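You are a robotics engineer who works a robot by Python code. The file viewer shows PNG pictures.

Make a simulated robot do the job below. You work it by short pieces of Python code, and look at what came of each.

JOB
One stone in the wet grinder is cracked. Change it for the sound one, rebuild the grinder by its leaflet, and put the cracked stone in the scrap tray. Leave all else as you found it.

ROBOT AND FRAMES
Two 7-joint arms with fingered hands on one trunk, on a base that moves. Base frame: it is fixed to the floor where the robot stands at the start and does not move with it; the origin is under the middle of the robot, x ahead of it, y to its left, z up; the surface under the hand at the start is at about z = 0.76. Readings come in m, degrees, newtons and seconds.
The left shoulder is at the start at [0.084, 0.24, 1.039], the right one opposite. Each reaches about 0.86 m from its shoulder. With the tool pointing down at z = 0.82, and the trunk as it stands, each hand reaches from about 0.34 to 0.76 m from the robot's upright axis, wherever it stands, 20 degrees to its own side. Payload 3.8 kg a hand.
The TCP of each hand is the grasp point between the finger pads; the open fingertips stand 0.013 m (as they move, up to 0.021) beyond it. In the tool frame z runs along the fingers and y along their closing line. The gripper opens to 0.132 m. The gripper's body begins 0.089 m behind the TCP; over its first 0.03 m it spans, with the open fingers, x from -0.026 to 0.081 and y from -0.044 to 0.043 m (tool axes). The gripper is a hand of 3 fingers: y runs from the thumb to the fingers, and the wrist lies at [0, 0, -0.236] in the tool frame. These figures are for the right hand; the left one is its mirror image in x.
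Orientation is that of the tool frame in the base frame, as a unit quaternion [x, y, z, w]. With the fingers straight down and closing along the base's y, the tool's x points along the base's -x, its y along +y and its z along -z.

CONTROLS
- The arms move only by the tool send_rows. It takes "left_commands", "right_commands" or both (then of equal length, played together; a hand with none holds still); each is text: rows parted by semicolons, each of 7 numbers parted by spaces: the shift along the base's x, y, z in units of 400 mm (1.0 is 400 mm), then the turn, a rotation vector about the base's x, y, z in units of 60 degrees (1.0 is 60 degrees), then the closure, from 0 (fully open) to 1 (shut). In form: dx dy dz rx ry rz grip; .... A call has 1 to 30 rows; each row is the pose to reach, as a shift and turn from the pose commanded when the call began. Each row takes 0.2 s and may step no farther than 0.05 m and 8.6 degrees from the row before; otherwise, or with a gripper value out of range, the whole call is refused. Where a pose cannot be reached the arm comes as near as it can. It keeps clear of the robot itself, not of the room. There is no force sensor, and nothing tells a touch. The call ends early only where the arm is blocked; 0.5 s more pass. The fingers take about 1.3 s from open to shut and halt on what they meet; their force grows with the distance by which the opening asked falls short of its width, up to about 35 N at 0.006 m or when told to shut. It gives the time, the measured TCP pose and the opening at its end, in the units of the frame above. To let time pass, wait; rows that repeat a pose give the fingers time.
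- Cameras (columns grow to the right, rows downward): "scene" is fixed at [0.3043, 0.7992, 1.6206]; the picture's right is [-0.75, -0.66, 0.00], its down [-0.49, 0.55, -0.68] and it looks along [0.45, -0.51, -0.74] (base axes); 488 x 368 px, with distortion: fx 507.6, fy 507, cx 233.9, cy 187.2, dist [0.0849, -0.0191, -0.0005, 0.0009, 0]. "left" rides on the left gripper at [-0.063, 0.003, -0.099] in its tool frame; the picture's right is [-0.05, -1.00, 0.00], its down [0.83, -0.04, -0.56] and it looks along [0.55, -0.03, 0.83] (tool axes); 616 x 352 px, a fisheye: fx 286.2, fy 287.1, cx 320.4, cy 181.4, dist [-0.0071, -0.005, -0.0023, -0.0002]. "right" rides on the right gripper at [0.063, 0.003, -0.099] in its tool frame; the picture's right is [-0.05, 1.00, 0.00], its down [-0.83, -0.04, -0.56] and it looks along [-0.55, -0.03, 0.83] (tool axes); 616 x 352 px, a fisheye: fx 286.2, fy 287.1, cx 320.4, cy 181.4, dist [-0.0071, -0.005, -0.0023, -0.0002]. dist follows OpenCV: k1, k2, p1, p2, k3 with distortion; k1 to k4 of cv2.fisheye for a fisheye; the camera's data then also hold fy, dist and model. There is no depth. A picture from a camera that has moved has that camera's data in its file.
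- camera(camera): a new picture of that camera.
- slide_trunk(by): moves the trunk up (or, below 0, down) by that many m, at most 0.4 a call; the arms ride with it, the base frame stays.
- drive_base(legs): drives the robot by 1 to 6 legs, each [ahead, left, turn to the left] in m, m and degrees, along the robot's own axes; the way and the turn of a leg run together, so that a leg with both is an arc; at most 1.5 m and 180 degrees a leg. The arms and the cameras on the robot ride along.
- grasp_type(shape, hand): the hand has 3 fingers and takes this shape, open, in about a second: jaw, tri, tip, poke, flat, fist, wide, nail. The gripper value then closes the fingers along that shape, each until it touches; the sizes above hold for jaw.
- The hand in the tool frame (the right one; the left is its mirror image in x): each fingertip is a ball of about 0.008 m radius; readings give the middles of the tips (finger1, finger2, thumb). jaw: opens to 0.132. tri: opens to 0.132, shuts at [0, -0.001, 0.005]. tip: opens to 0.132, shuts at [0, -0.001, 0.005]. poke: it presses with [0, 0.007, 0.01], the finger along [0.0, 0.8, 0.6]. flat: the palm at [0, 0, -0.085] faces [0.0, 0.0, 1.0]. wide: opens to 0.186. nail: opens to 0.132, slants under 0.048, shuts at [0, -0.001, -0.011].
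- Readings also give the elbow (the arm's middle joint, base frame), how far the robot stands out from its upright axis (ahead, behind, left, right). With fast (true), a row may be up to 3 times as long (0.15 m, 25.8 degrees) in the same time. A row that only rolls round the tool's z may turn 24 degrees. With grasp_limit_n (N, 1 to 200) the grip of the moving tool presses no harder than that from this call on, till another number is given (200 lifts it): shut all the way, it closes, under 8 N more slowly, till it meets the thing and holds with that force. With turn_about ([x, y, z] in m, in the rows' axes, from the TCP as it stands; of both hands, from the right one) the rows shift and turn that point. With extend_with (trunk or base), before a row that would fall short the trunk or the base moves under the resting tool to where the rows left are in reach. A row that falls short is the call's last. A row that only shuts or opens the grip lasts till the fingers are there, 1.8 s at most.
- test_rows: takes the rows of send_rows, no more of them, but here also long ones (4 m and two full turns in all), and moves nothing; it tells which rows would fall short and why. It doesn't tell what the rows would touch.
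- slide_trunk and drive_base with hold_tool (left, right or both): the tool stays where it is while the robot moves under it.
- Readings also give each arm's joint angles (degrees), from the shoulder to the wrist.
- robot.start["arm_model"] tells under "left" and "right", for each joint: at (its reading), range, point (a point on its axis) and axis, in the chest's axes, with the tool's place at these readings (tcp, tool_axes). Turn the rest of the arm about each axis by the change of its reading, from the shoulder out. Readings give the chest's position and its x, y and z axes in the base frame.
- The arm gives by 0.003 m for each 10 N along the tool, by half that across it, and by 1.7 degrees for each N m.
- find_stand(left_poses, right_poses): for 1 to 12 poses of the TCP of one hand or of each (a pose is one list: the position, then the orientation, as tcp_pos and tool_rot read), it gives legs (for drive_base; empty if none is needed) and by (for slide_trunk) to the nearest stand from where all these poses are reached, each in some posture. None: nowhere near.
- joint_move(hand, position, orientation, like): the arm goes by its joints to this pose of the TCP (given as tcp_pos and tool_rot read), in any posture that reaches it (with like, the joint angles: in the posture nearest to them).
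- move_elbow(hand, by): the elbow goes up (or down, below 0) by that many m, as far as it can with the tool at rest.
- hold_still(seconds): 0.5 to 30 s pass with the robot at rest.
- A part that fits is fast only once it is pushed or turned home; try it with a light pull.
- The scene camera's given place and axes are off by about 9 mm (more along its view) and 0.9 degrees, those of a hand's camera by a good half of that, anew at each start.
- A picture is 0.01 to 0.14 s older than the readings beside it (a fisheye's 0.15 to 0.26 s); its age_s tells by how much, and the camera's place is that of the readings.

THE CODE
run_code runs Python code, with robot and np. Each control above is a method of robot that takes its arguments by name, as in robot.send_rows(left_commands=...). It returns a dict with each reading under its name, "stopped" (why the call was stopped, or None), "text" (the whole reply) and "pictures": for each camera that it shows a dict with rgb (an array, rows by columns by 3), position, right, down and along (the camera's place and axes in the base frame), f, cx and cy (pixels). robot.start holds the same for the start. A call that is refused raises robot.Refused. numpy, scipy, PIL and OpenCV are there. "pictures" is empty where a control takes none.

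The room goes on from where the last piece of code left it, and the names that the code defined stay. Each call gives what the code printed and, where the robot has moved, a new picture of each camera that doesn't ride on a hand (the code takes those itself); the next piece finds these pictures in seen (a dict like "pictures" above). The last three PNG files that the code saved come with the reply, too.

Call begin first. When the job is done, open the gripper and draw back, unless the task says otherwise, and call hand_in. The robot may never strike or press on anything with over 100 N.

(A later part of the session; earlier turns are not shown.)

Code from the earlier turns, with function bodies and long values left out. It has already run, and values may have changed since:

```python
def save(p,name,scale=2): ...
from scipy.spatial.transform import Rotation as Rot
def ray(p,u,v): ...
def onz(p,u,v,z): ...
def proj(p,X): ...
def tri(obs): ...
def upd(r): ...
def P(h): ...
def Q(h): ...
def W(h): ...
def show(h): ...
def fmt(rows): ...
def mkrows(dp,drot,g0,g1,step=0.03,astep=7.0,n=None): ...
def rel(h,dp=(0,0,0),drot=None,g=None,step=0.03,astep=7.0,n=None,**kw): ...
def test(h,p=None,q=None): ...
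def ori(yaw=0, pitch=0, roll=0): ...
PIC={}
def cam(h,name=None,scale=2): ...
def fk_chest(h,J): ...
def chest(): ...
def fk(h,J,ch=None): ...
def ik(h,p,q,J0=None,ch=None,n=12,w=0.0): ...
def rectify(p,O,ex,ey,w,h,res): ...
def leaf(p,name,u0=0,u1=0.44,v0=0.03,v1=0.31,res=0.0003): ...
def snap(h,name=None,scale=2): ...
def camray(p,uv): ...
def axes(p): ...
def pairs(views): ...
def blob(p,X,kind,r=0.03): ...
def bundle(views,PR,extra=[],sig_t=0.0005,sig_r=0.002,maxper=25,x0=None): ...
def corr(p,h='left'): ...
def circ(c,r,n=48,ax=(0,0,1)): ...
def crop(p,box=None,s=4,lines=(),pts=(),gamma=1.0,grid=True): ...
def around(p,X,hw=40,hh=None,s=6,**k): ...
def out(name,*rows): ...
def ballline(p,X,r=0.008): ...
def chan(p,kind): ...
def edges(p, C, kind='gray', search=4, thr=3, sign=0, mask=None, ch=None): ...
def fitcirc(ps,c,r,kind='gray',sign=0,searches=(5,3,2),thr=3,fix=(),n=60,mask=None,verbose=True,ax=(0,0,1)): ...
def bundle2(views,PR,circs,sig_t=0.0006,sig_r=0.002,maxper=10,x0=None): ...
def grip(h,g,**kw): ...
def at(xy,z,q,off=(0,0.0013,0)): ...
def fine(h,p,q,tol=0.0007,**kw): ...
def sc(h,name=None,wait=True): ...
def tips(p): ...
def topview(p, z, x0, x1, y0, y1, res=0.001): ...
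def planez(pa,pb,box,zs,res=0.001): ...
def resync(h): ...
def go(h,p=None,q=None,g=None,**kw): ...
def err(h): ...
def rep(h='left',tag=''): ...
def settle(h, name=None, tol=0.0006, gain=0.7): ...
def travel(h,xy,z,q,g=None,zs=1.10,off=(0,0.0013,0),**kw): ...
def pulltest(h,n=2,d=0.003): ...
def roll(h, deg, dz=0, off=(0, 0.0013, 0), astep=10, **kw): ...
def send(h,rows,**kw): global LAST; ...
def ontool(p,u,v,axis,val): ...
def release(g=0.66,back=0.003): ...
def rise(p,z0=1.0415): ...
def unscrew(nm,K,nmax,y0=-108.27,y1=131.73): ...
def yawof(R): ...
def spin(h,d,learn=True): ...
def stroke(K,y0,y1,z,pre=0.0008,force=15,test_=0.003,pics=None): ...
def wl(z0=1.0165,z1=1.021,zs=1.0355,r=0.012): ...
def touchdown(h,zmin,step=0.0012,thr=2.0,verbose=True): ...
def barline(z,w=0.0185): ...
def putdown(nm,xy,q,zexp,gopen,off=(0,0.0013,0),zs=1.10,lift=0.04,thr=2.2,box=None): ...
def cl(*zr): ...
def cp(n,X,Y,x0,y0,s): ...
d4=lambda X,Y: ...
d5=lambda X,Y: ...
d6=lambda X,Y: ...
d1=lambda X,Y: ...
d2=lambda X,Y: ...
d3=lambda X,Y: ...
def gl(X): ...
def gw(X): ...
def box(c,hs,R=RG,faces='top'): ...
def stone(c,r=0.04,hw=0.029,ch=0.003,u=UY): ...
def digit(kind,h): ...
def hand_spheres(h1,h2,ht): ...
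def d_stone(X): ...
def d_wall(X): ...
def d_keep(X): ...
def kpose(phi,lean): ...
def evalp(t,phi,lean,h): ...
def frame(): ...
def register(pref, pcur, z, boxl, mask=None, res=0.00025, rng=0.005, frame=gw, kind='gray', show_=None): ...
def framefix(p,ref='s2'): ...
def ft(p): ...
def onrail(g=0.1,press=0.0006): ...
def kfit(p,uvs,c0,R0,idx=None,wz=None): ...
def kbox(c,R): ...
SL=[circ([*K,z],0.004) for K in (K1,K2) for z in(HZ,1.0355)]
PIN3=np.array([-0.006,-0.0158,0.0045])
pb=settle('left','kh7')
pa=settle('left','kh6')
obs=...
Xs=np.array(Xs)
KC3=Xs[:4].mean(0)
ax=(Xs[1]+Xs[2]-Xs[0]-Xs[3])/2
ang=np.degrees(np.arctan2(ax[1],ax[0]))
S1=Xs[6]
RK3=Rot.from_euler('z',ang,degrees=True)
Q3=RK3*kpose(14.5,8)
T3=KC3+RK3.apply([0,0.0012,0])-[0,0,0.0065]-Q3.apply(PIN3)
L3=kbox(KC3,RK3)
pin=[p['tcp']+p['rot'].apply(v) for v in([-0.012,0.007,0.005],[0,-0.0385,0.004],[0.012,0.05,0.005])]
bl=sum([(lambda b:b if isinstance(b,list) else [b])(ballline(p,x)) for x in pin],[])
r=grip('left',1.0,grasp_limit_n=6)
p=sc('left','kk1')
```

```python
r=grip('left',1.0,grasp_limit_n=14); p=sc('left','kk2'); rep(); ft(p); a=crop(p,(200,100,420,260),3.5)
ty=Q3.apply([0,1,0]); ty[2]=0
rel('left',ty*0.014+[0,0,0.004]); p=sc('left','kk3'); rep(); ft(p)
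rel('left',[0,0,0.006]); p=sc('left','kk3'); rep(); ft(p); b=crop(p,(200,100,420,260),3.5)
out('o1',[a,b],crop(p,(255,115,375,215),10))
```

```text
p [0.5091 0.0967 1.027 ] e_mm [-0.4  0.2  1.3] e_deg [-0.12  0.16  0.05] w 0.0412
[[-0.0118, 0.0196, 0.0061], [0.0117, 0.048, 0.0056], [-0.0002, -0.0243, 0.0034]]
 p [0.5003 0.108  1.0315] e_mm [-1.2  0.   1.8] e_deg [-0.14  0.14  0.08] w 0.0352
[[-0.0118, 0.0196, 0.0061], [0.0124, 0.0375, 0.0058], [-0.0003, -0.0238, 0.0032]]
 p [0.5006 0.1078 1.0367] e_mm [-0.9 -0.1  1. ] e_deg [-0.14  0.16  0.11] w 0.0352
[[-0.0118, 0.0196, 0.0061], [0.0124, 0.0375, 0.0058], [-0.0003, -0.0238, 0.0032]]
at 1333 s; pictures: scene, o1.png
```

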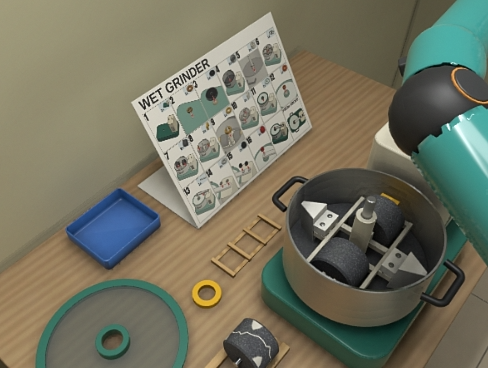

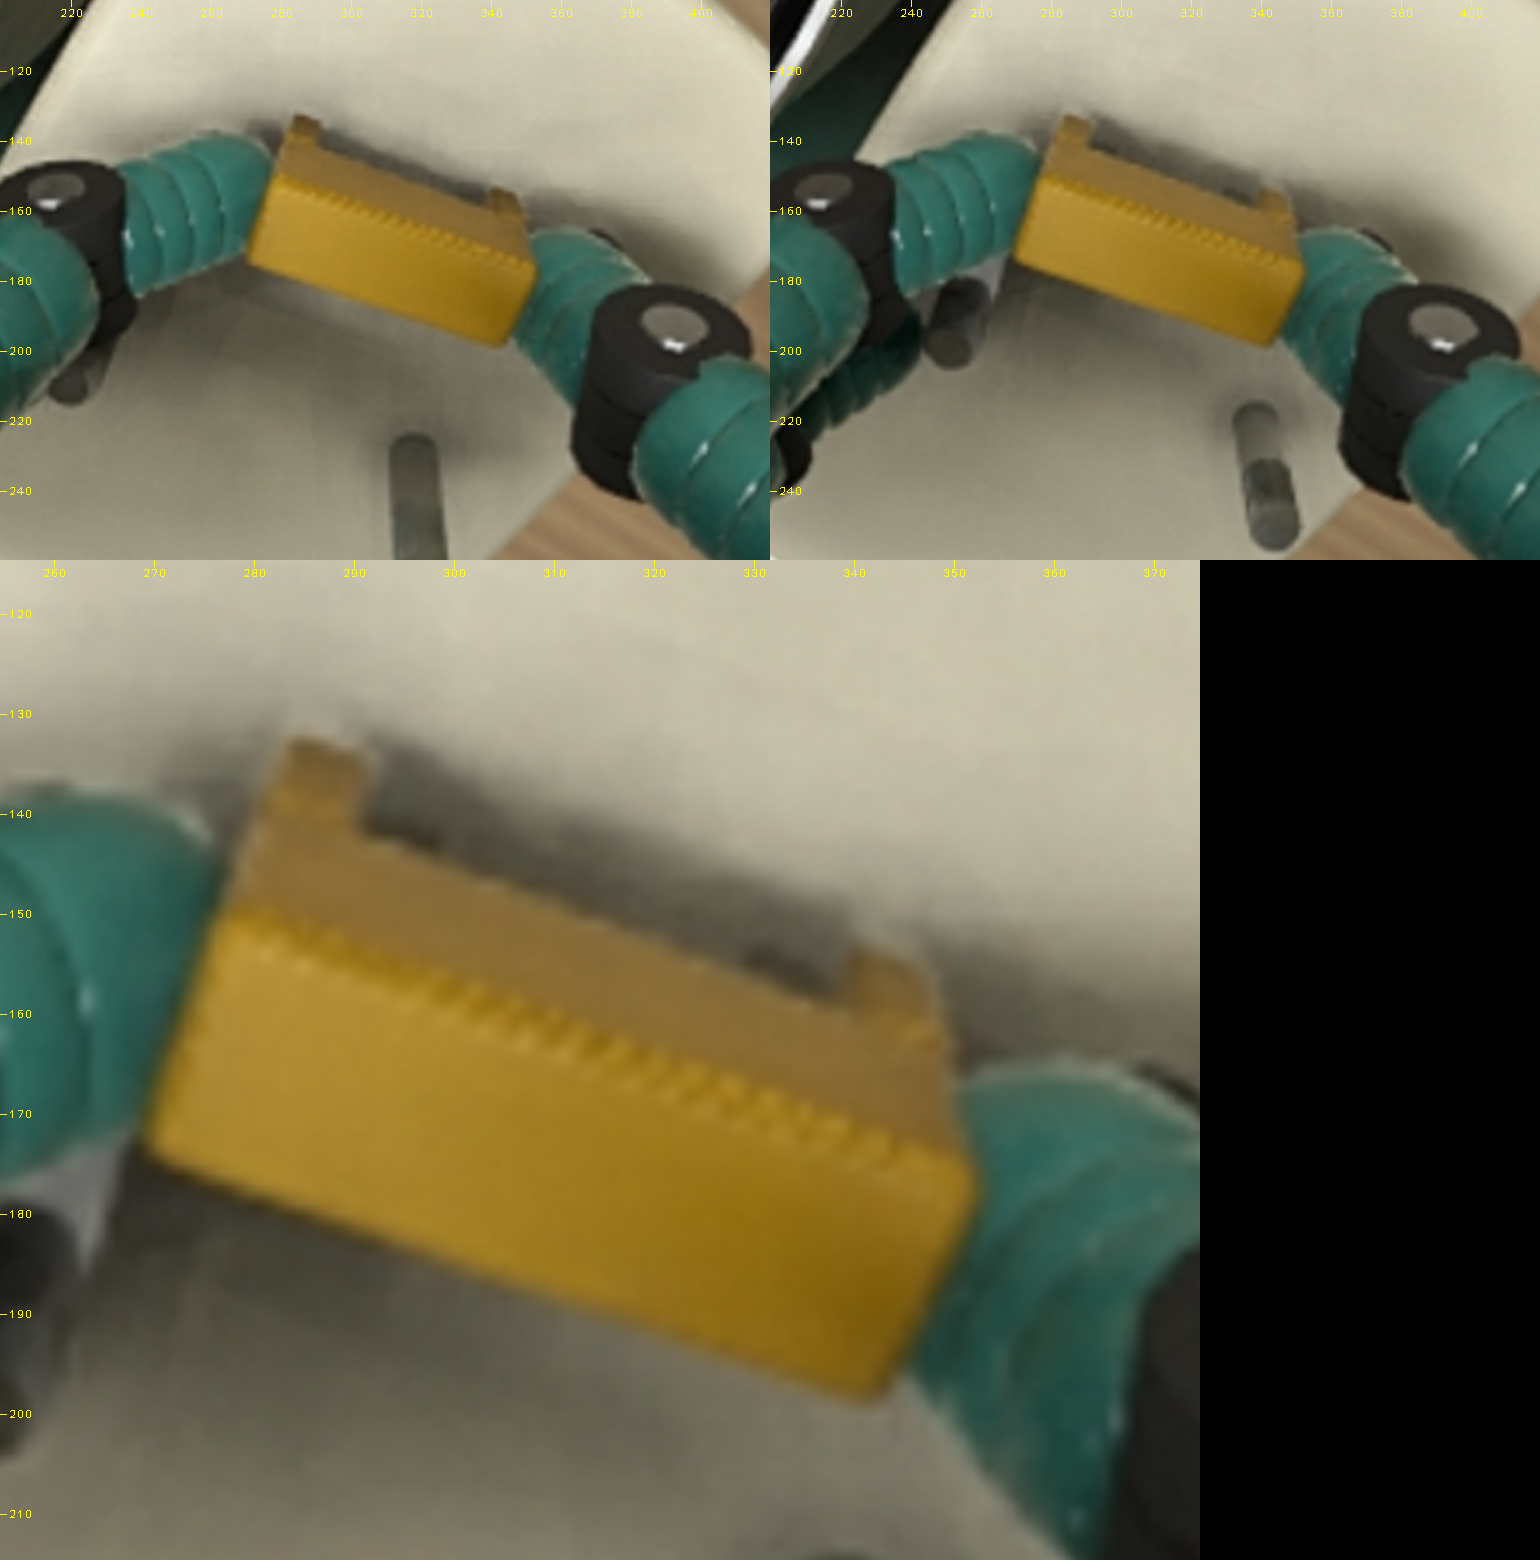

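```python
p=PIC['kk3']
c,R=kfit(p,[(276.5,149.3),(353,174.8),(343.3,199.7),(268.7,173.8),(283.7,132),(347.3,154.7)],p['tcp']+p['rot'].apply([-0.005,-0.002,-0.002]),RK3)
KT=(p['rot'].inv().apply(c-p['tcp']),p['rot'].inv()*R); print(KT[0],c,R.as_euler('zyx',degrees=True))
print('tips in keeper frame',[R.inv().apply(t-c).round(4) for t in tips(p)])
RK4=Rot.from_euler('z',-65,degrees=True); KC4=np.array([S1[0],S1[1],1.029])-RK4.apply([-0.0577,-0.032,0]); print(KC4)
Qd=RK4*KT[1].inv(); Td=KC4-Qd.apply(KT[0]); print(Td,yawof(Qd))
rel('left',(0,0,0.014),step=0.007)
go('left',Td+[0,0,0.024],Qd,step=0.01,astep=4); settle('left'); go('left',Td+[0,0,0.004],Qd,step=0.007); p=sc('left'); rep(); ft(p)
e=touchdown('left',Td[2]-0.005,step=0.001,thr=2.0)
p=sc('left','kl0'); rep(); out('o1',crop(p,(200,100,420,260),3.5,gamma=0.9,lines=kbox(KC4,RK4)))
```

```text
res [ 0.4 -0.4  0.2  0.4 -0.8 -0.8 -0.   0.6 -0.3  0.1  0.6  0.1] d [1.8 1.3 0.7] [-1.1 -2.9 -2.4]
[-0.0073 -0.002  -0.0025] [0.5073 0.1103 1.0401] [-71.975    0.0562  -3.0722]
tips in keeper frame [array([-0.0224, -0.0007, -0.0075]), array([-0.0326, -0.0288, -0.011 ]), array([ 0.0226,  0.0006, -0.0069])]
[0.5319 0.0844 1.029 ]
[0.5255 0.0814 1.0254] 41.86667343728769
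 p [0.5253 0.0804 1.0299] e_mm [-0.3 -1.   0.4] e_deg [ 0.13 -0.05 -0.02] w 0.0355
[[-0.0117, 0.0192, 0.0061], [0.0115, 0.037, 0.0045], [0.0004, -0.0254, 0.0039]]
touch [(1.0291, 0.7), (1.0282, 0.8), (1.0272, 0.8), (1.027, 1.6), (1.026, 1.6), (1.0253, 1.9), (1.0252, 2.8)]
 p [0.5253 0.0809 1.0252] e_mm [-0.2 -0.5  2.8] e_deg [-0.04 -0.2  -0.04] w 0.0352
at 1345 s; pictures: scene, o1.png
```

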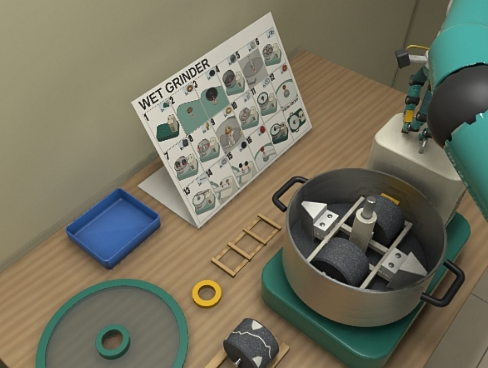

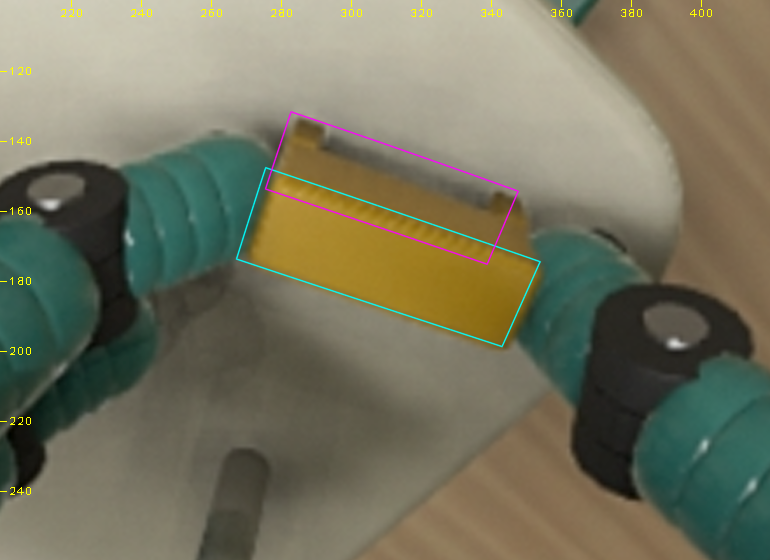

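```python
rel('left',(0,0,0.0017)); grip('left',0.6); p=sc('left','kl1'); rep(); ft(p)
rel('left',(0,0,0.03),step=0.008)
Q4=RK4*kpose(14.5,8); PIN4=np.array([-0.006,-0.0108,0.0045])
T4=KC4+RK4.apply([0,0.0013,0])-[0,0,0.0065]-Q4.apply(PIN4)
go('left',T4+RK4.apply([0,0.045,0])+[0,0,0.03],RK4*kpose(14,-8),g=0.0); pb=settle('left','kl3'); rep()
go('left',T4+[0,0,0.025],Q4); pa=settle('left','kl2'); rep()
out('o1',crop(pa,(190,90,380,230),7,lines=kbox(KC4,RK4)+SL),crop(pb,(190,130,380,270),7,lines=kbox(KC4,RK4)+SL))
```

```text
p [0.5253 0.081  1.0261] e_mm [-0.2 -0.4  2. ] e_deg [0.14 0.01 0.04] w 0.0569
[[-0.012, 0.0353, 0.0064], [0.013, 0.0433, 0.0051], [0.0003, -0.0342, 0.0044]]
 p [0.5625 0.1077 1.0552] e_mm [ 0.6 -0.6 -0.6] e_deg [-0.11  0.25  0.28] w 0.1315
 p [0.5212 0.0892 1.0509] e_mm [ 0.1 -0.1  0.1] e_deg [-0.2   0.12  0.1 ] w 0.1315
at 1352 s; pictures: scene, o1.png
```

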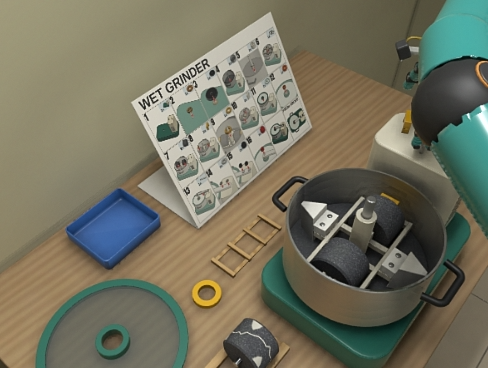

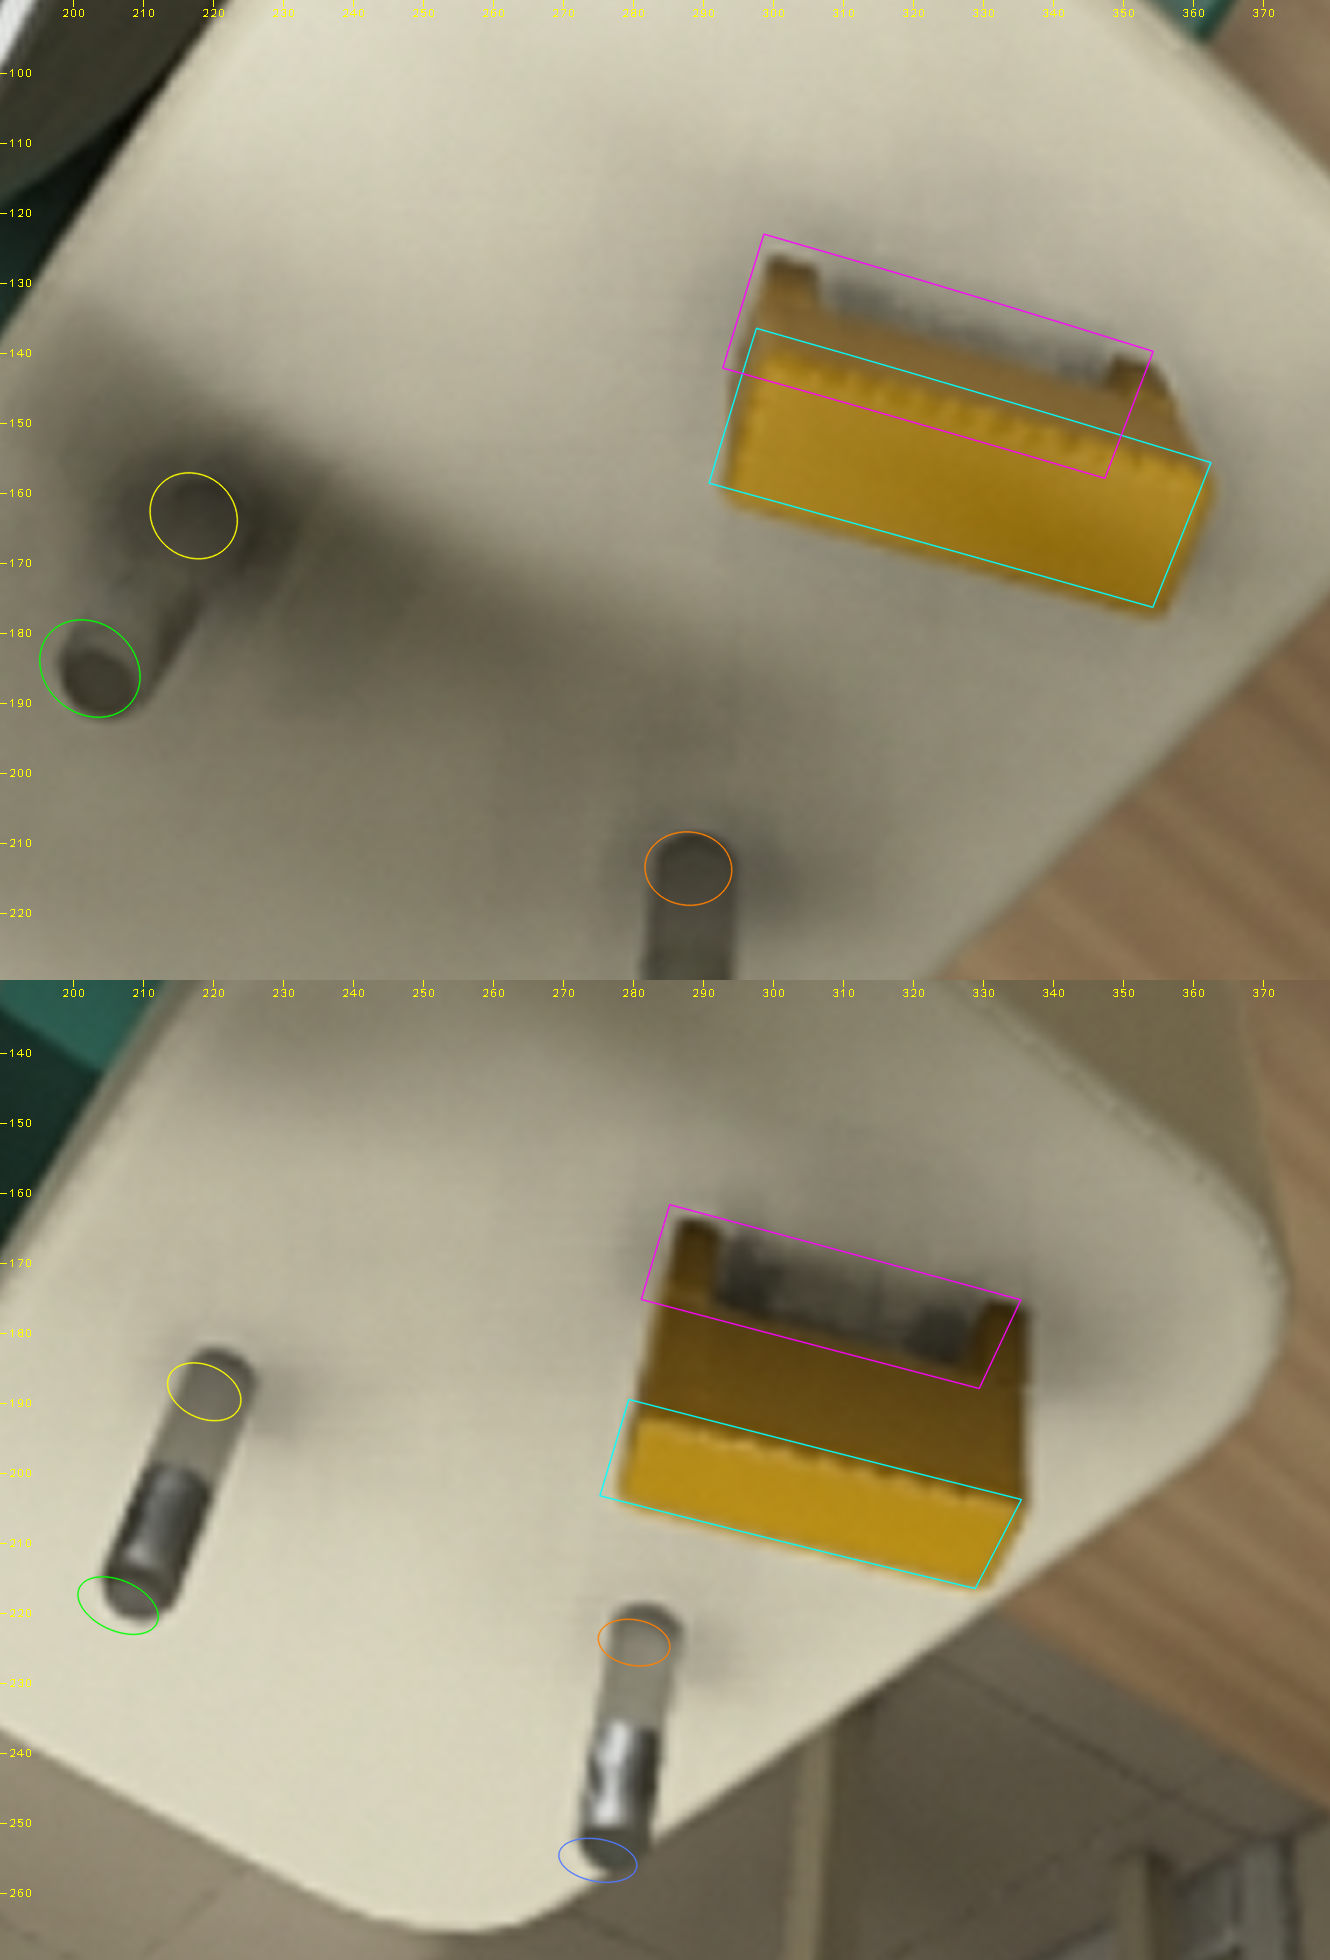

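```python
obs=[[(298.7,139.5),(281,191.3)],[(363.7,157),(336.7,204.3)],[(356,178.3),(330.7,217)],[(292.8,161.5),(277.5,204.3)],[(299.5,125.7),(286.3,163.3)],[(354.7,141.5),(336.7,176)],[(203.7,186.8),(208.7,217.7)]]
Xs=[]
for o in obs:
    X,r=tri([(p_,*uv) for p_,uv in zip((pa,pb),o)]); Xs.append(X); print(X.round(4),(r*1000).round(1))
Xs=np.array(Xs); KC4=Xs[:4].mean(0); ax=(Xs[1]+Xs[2]-Xs[0]-Xs[3])/2; ang=np.degrees(np.arctan2(ax[1],ax[0])); print(KC4,np.linalg.norm(ax),ang)
S1=Xs[6]
RK4=Rot.from_euler('z',ang,degrees=True); Q4=RK4*kpose(14.5,8)
T4=KC4+RK4.apply([0,0.0018,0])-[0,0,0.0065]-Q4.apply(PIN4)
print(T4,'stud in tool',Q4.inv().apply([S1[0],S1[1],T4[2]-0.008]-T4))
go('left',T4+[0,0,0.01],Q4); settle('left'); go('left',T4,Q4,step=0.006); p=settle('left','km0'); rep(); ft(p)
L4=kbox(KC4,RK4)
pin=[p['tcp']+p['rot'].apply(v) for v in([-0.012,0.012,0.005],[0,-0.0335,0.004],[0.012,0.063,0.005])]
bl=sum([(lambda b:b if isinstance(b,list) else [b])(ballline(p,x)) for x in pin],[])
out('o1',crop(p,(140,100,420,280),5,lines=L4+bl))
```

```text
[0.5293 0.1007 1.0286] [0.1 0.1]
[0.5444 0.0703 1.0285] [0. 0.]
[0.5332 0.0645 1.0279] [0. 0.]
[0.5184 0.0952 1.0278] [0.1 0.1]
[0.5292 0.1008 1.0024] [0. 0.]
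[0.5439 0.0699 1.0018] [0.2 0.2]
[0.4775 0.1226 1.0318] [0.3 0.3]
[0.5313 0.0827 1.0282] 0.03402320240065087 -63.91740612810683
[0.5209 0.0875 1.025 ] stud in tool [0.011  0.0551 0.0046]
 p [0.5208 0.087  1.0252] e_mm [-0.  -0.5  0.2] e_deg [-0.19  0.16  0.03] w 0.1315
[[-0.0119, 0.0741, 0.0042], [0.0118, 0.074, 0.0057], [-0.0005, -0.075, 0.0041]]
at 1354 s; pictures: scene, o1.png
```

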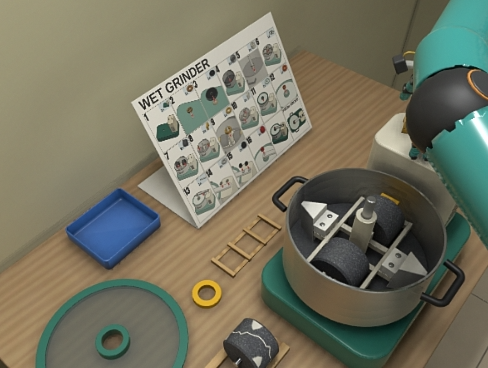

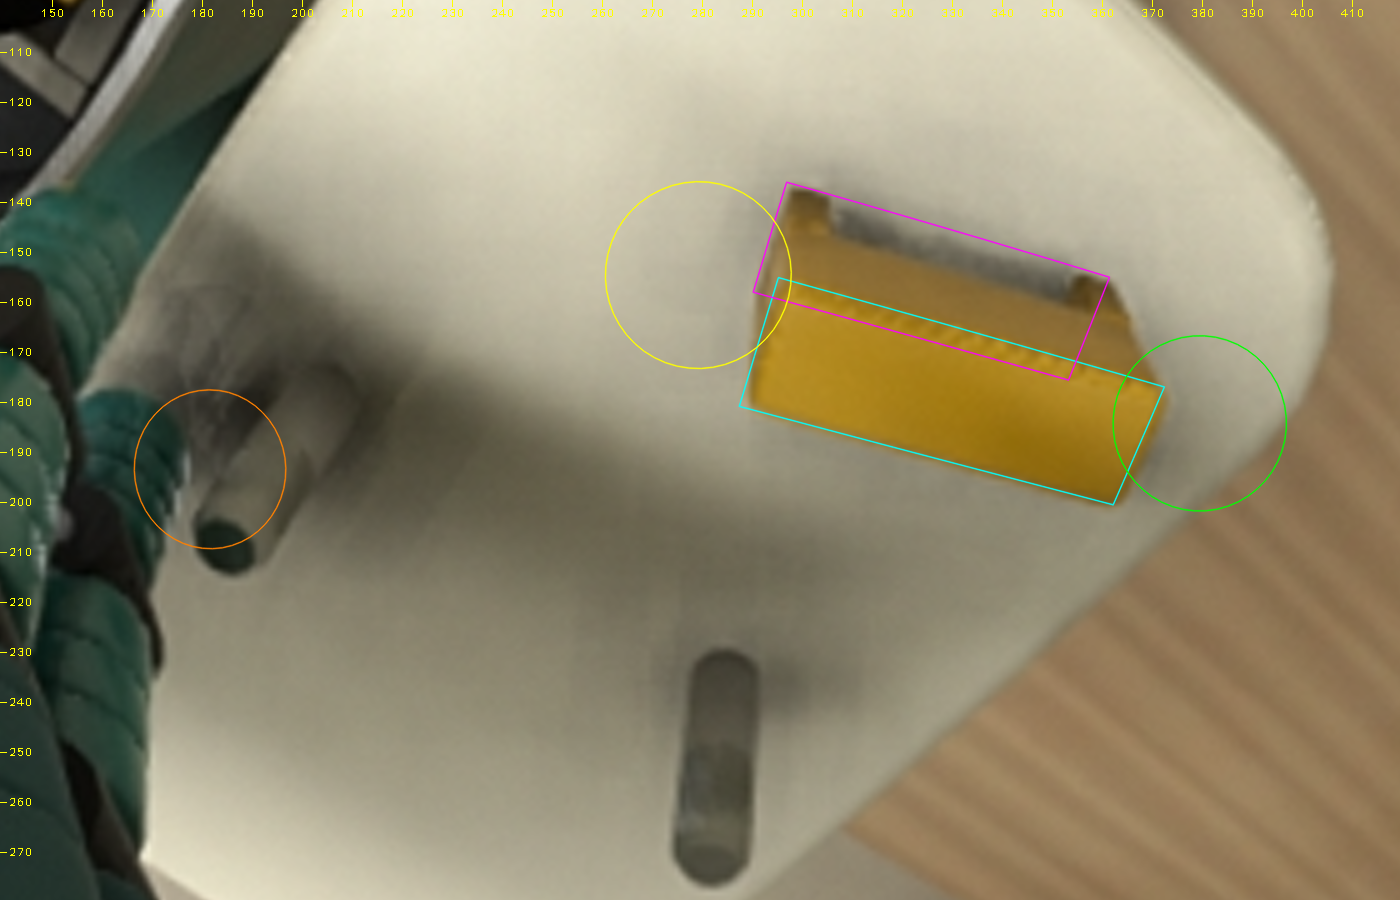

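```python
r=grip('left',0.5,grasp_limit_n=6); p=sc('left','km1'); rep(); ft(p); a=crop(p,(200,100,420,260),3.5,lines=L4)
out('o1',a)
```

```text
off by [-0.0031  0.0033 -0.0024] 0.4
 p [0.5216 0.087  1.0249] e_mm [ 0.7 -0.6 -0.1] e_deg [-0.3   0.14  0.13] w 0.0588
[[-0.0118, 0.0403, 0.0055], [0.0119, 0.0175, -0.0008], [-0.0001, -0.042, 0.0042]]
at 1359 s; pictures: scene, o1.png
```

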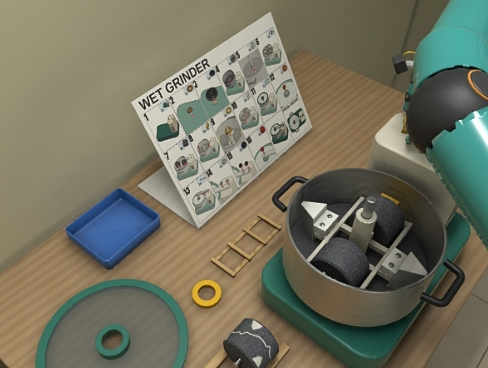

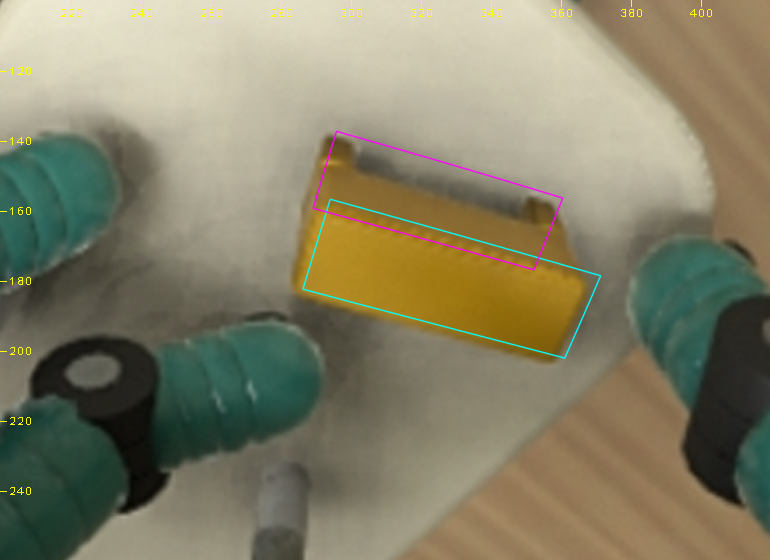

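```python
rel('left',(0,0,0.032),step=0.008); grip('left',0.04)
go('left',T4+RK4.apply([0,0.045,0])+[0,0,0.03],RK4*kpose(14,-8)); pb=settle('left','kl5'); rep()
go('left',T4+[0,0,0.025],Q4); pa=settle('left','kl4'); rep()
SL2=SL+[circ(S1,0.003)]
out('o1',crop(pa,(190,90,380,230),7,lines=kbox(KC4,RK4)+SL2),crop(pb,(190,130,380,270),7,lines=kbox(KC4,RK4)+SL2))
```

```text
p [0.5613 0.1069 1.0545] e_mm [-0.  -0.4 -0.5] e_deg [-0.03  0.21  0.01] w 0.1268
 p [0.52   0.0878 1.0496] e_mm [-0.9  0.3 -0.4] e_deg [-0.16  0.11 -0.1 ] w 0.1268
at 1366 s; pictures: scene, o1.png
```

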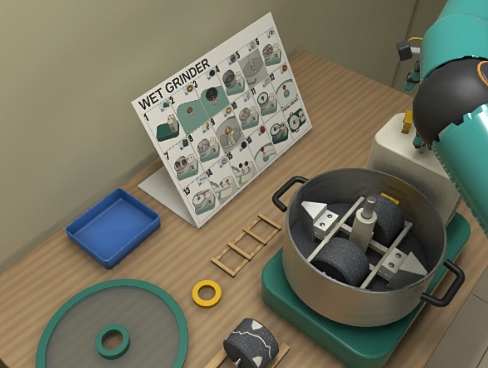

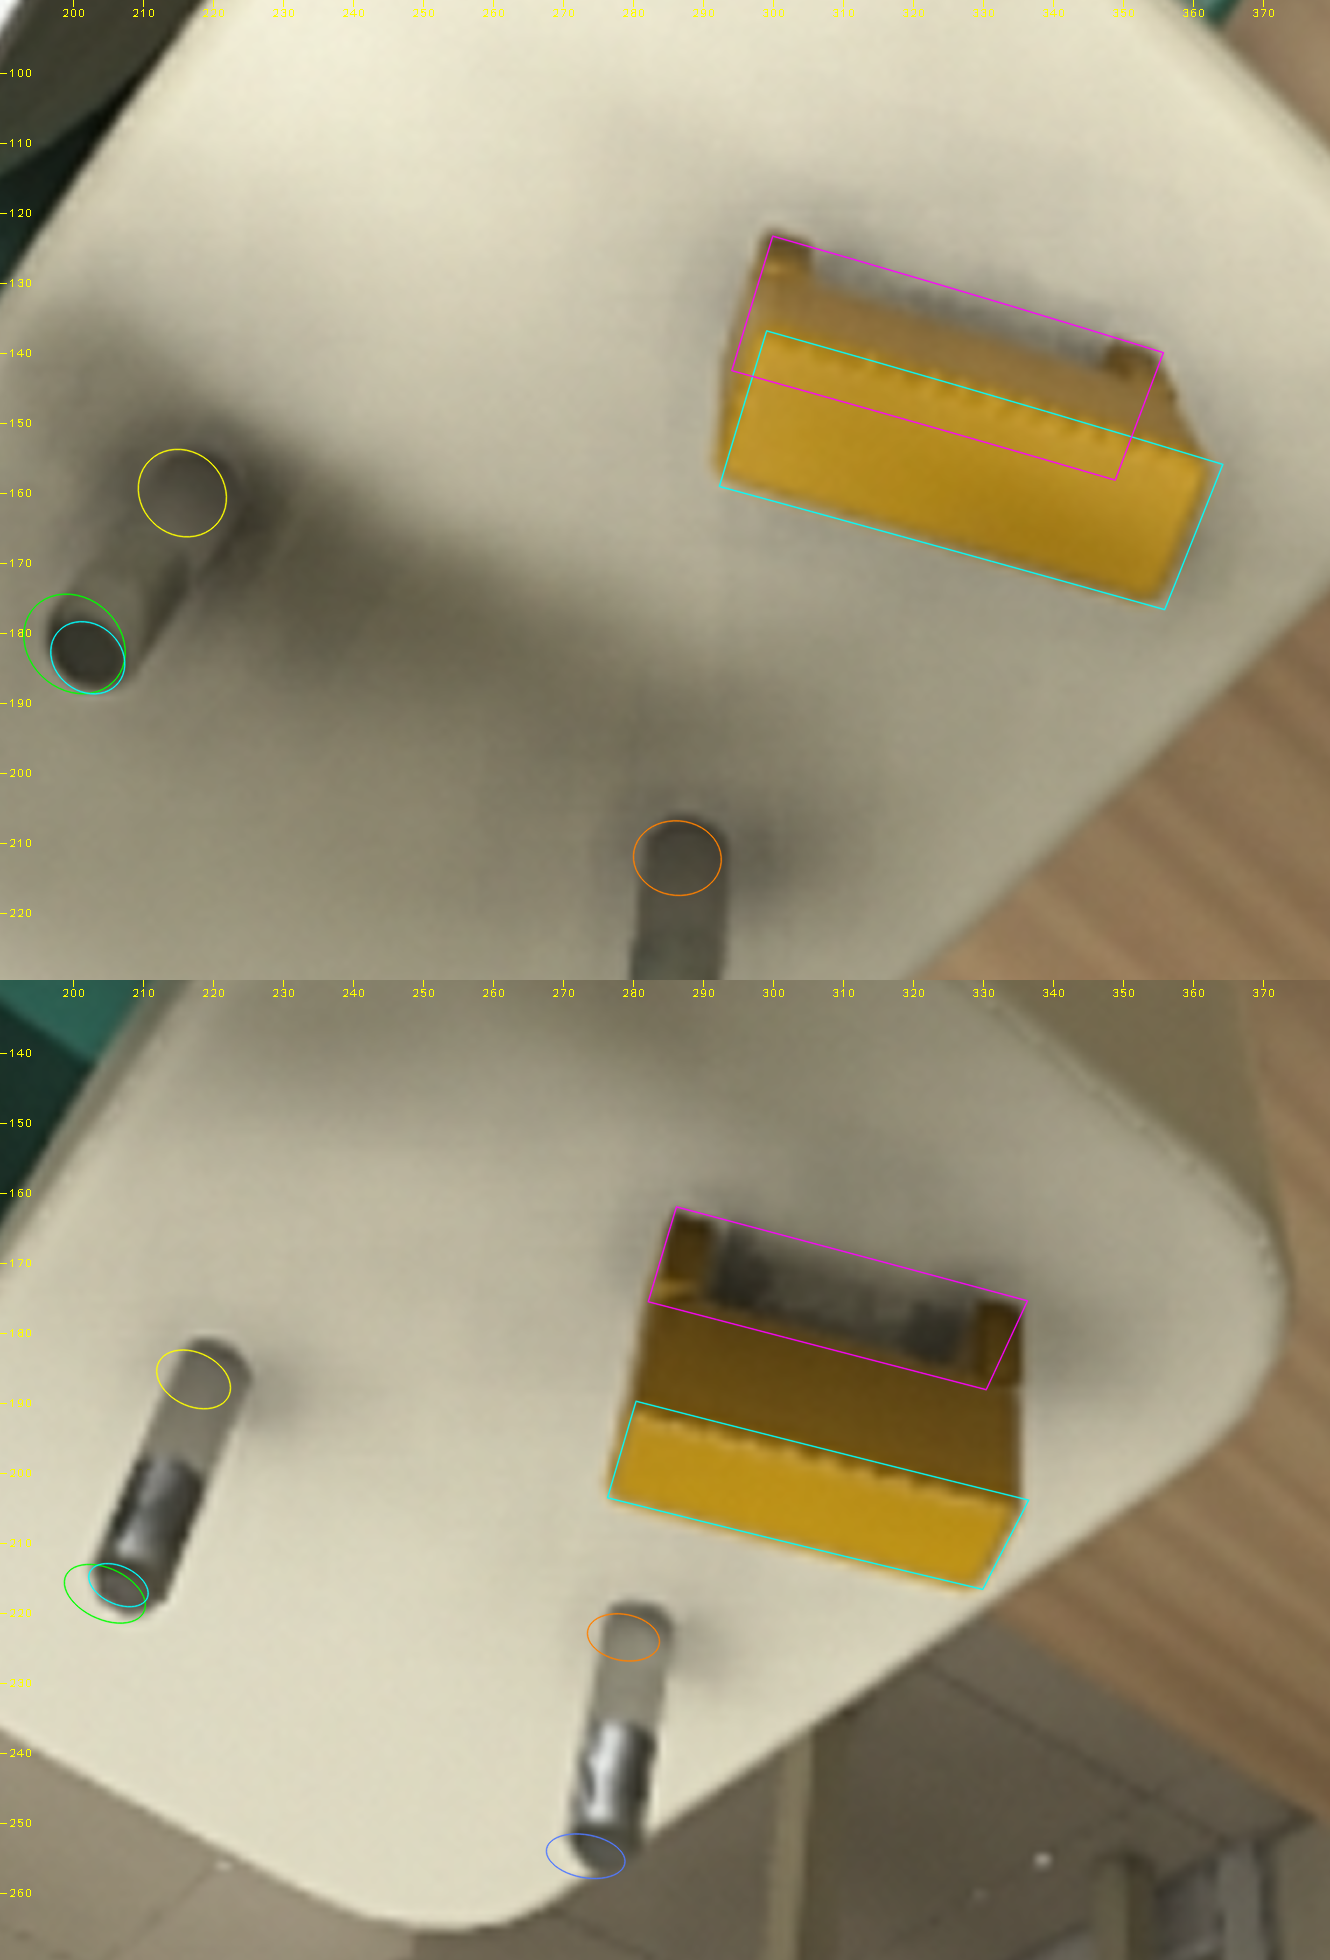

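```python
KC4=KC4+[0,0.0003,0]
PIN4=np.array([-0.006,-0.0188,0.0045])
T4=KC4+RK4.apply([0,0.0022,0])-[0,0,0.0055]-Q4.apply(PIN4)
print(T4,'stud in tool',Q4.inv().apply([S1[0],S1[1],T4[2]-0.008]-T4))
go('left',T4+[0,0,0.01],Q4); settle('left'); go('left',T4,Q4,step=0.006); p=settle('left','km0'); rep(); ft(p)
print('stud in tool',p['rot'].inv().apply([S1[0],S1[1],T4[2]-0.008]-p['tcp']))
a=crop(p,(160,100,420,260),3,lines=kbox(KC4,RK4))
r=grip('left',1.0,grasp_limit_n=6); print(np.round(r['left_fingertips'],4).tolist()); p=sc('left','kn1'); rep(); ft(p); p=sc('left','kn1'); ft(p)
out('o1',[a,crop(p,(160,100,420,260),3,lines=kbox(KC4,RK4))])
```

```text
[0.516  0.0941 1.0257] stud in tool [0.0116 0.0469 0.0048]
 p [0.516  0.0934 1.0265] e_mm [-0.  -0.7  0.8] e_deg [ 0.09 -0.19 -0.19] w 0.1268
[[-0.0123, 0.0725, 0.0048], [0.0118, 0.0709, 0.0054], [0.0006, -0.0733, 0.0035]]
stud in tool [0.0114 0.0475 0.0056]
[[-0.0125, 0.0051, 0.0049], [0.0125, 0.0548, 0.0052], [-0.0007, -0.0408, 0.0041]]
 p [0.5153 0.0937 1.0272] e_mm [-0.8 -0.4  1.5] e_deg [ 0.13 -0.11 -0.15] w 0.0529
[[-0.0124, 0.0039, 0.0062], [0.0125, 0.0548, 0.0052], [-0.0007, -0.0408, 0.0041]]
[[-0.0124, 0.0039, 0.0062], [0.0125, 0.0548, 0.0052], [-0.0007, -0.0408, 0.0041]]
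at 1376 s; pictures: scene, o1.png
```

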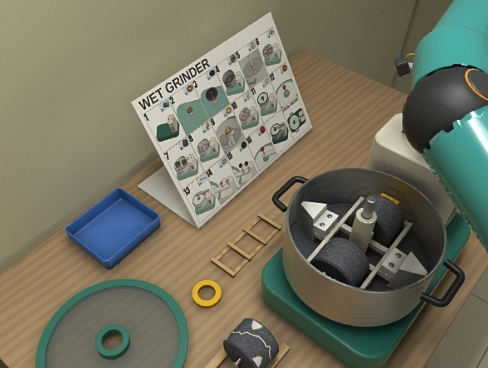

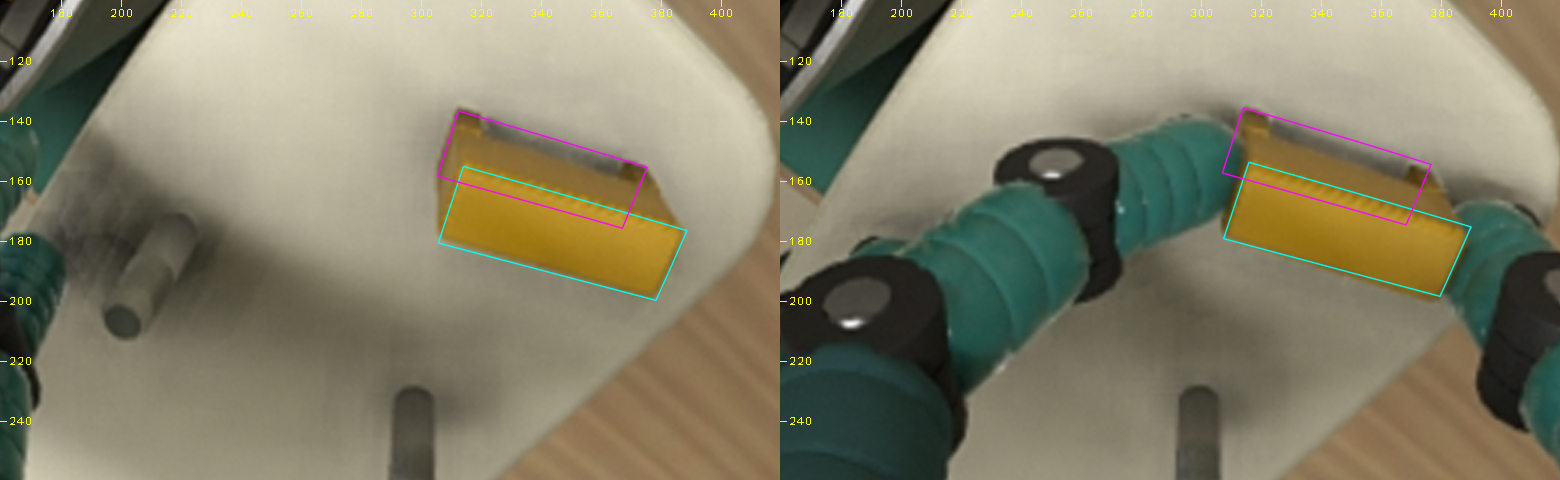

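```python
r=grip('left',1.0,grasp_limit_n=14); p=sc('left','kn2'); rep(); ft(p); a=crop(p,(220,100,440,260),3.5)
ty=Q4.apply([0,1,0]); ty[2]=0
rel('left',ty*0.015+[0,0,0.004]); p=sc('left','kn3'); rep(); ft(p)
rel('left',[0,0,0.006]); p=sc('left','kn3'); rep(); ft(p); b=crop(p,(220,100,440,260),3.5)
out('o1',[a,b],crop(p,(285,115,405,215),10))
```

```text
p [0.5144 0.0954 1.0265] e_mm [-1.7  1.3  0.8] e_deg [ 0.34 -0.14 -0.05] w 0.0507
[[-0.012, 0.005, 0.0059], [0.0123, 0.0531, 0.0059], [0.0001, -0.039, 0.0041]]
 p [0.5058 0.1052 1.0298] e_mm [-0.5 -0.3  0.1] e_deg [ 0.2  -0.12 -0.11] w 0.0445
[[-0.012, 0.005, 0.0059], [0.012, 0.0413, 0.0064], [0.0001, -0.039, 0.0041]]
 p [0.5058 0.1049 1.0361] e_mm [-0.5 -0.6  0.4] e_deg [ 0.17 -0.14 -0.05] w 0.0447
[[-0.012, 0.005, 0.0059], [0.012, 0.0413, 0.0064], [0.0001, -0.039, 0.0041]]
at 1380 s; pictures: scene, o1.png
```

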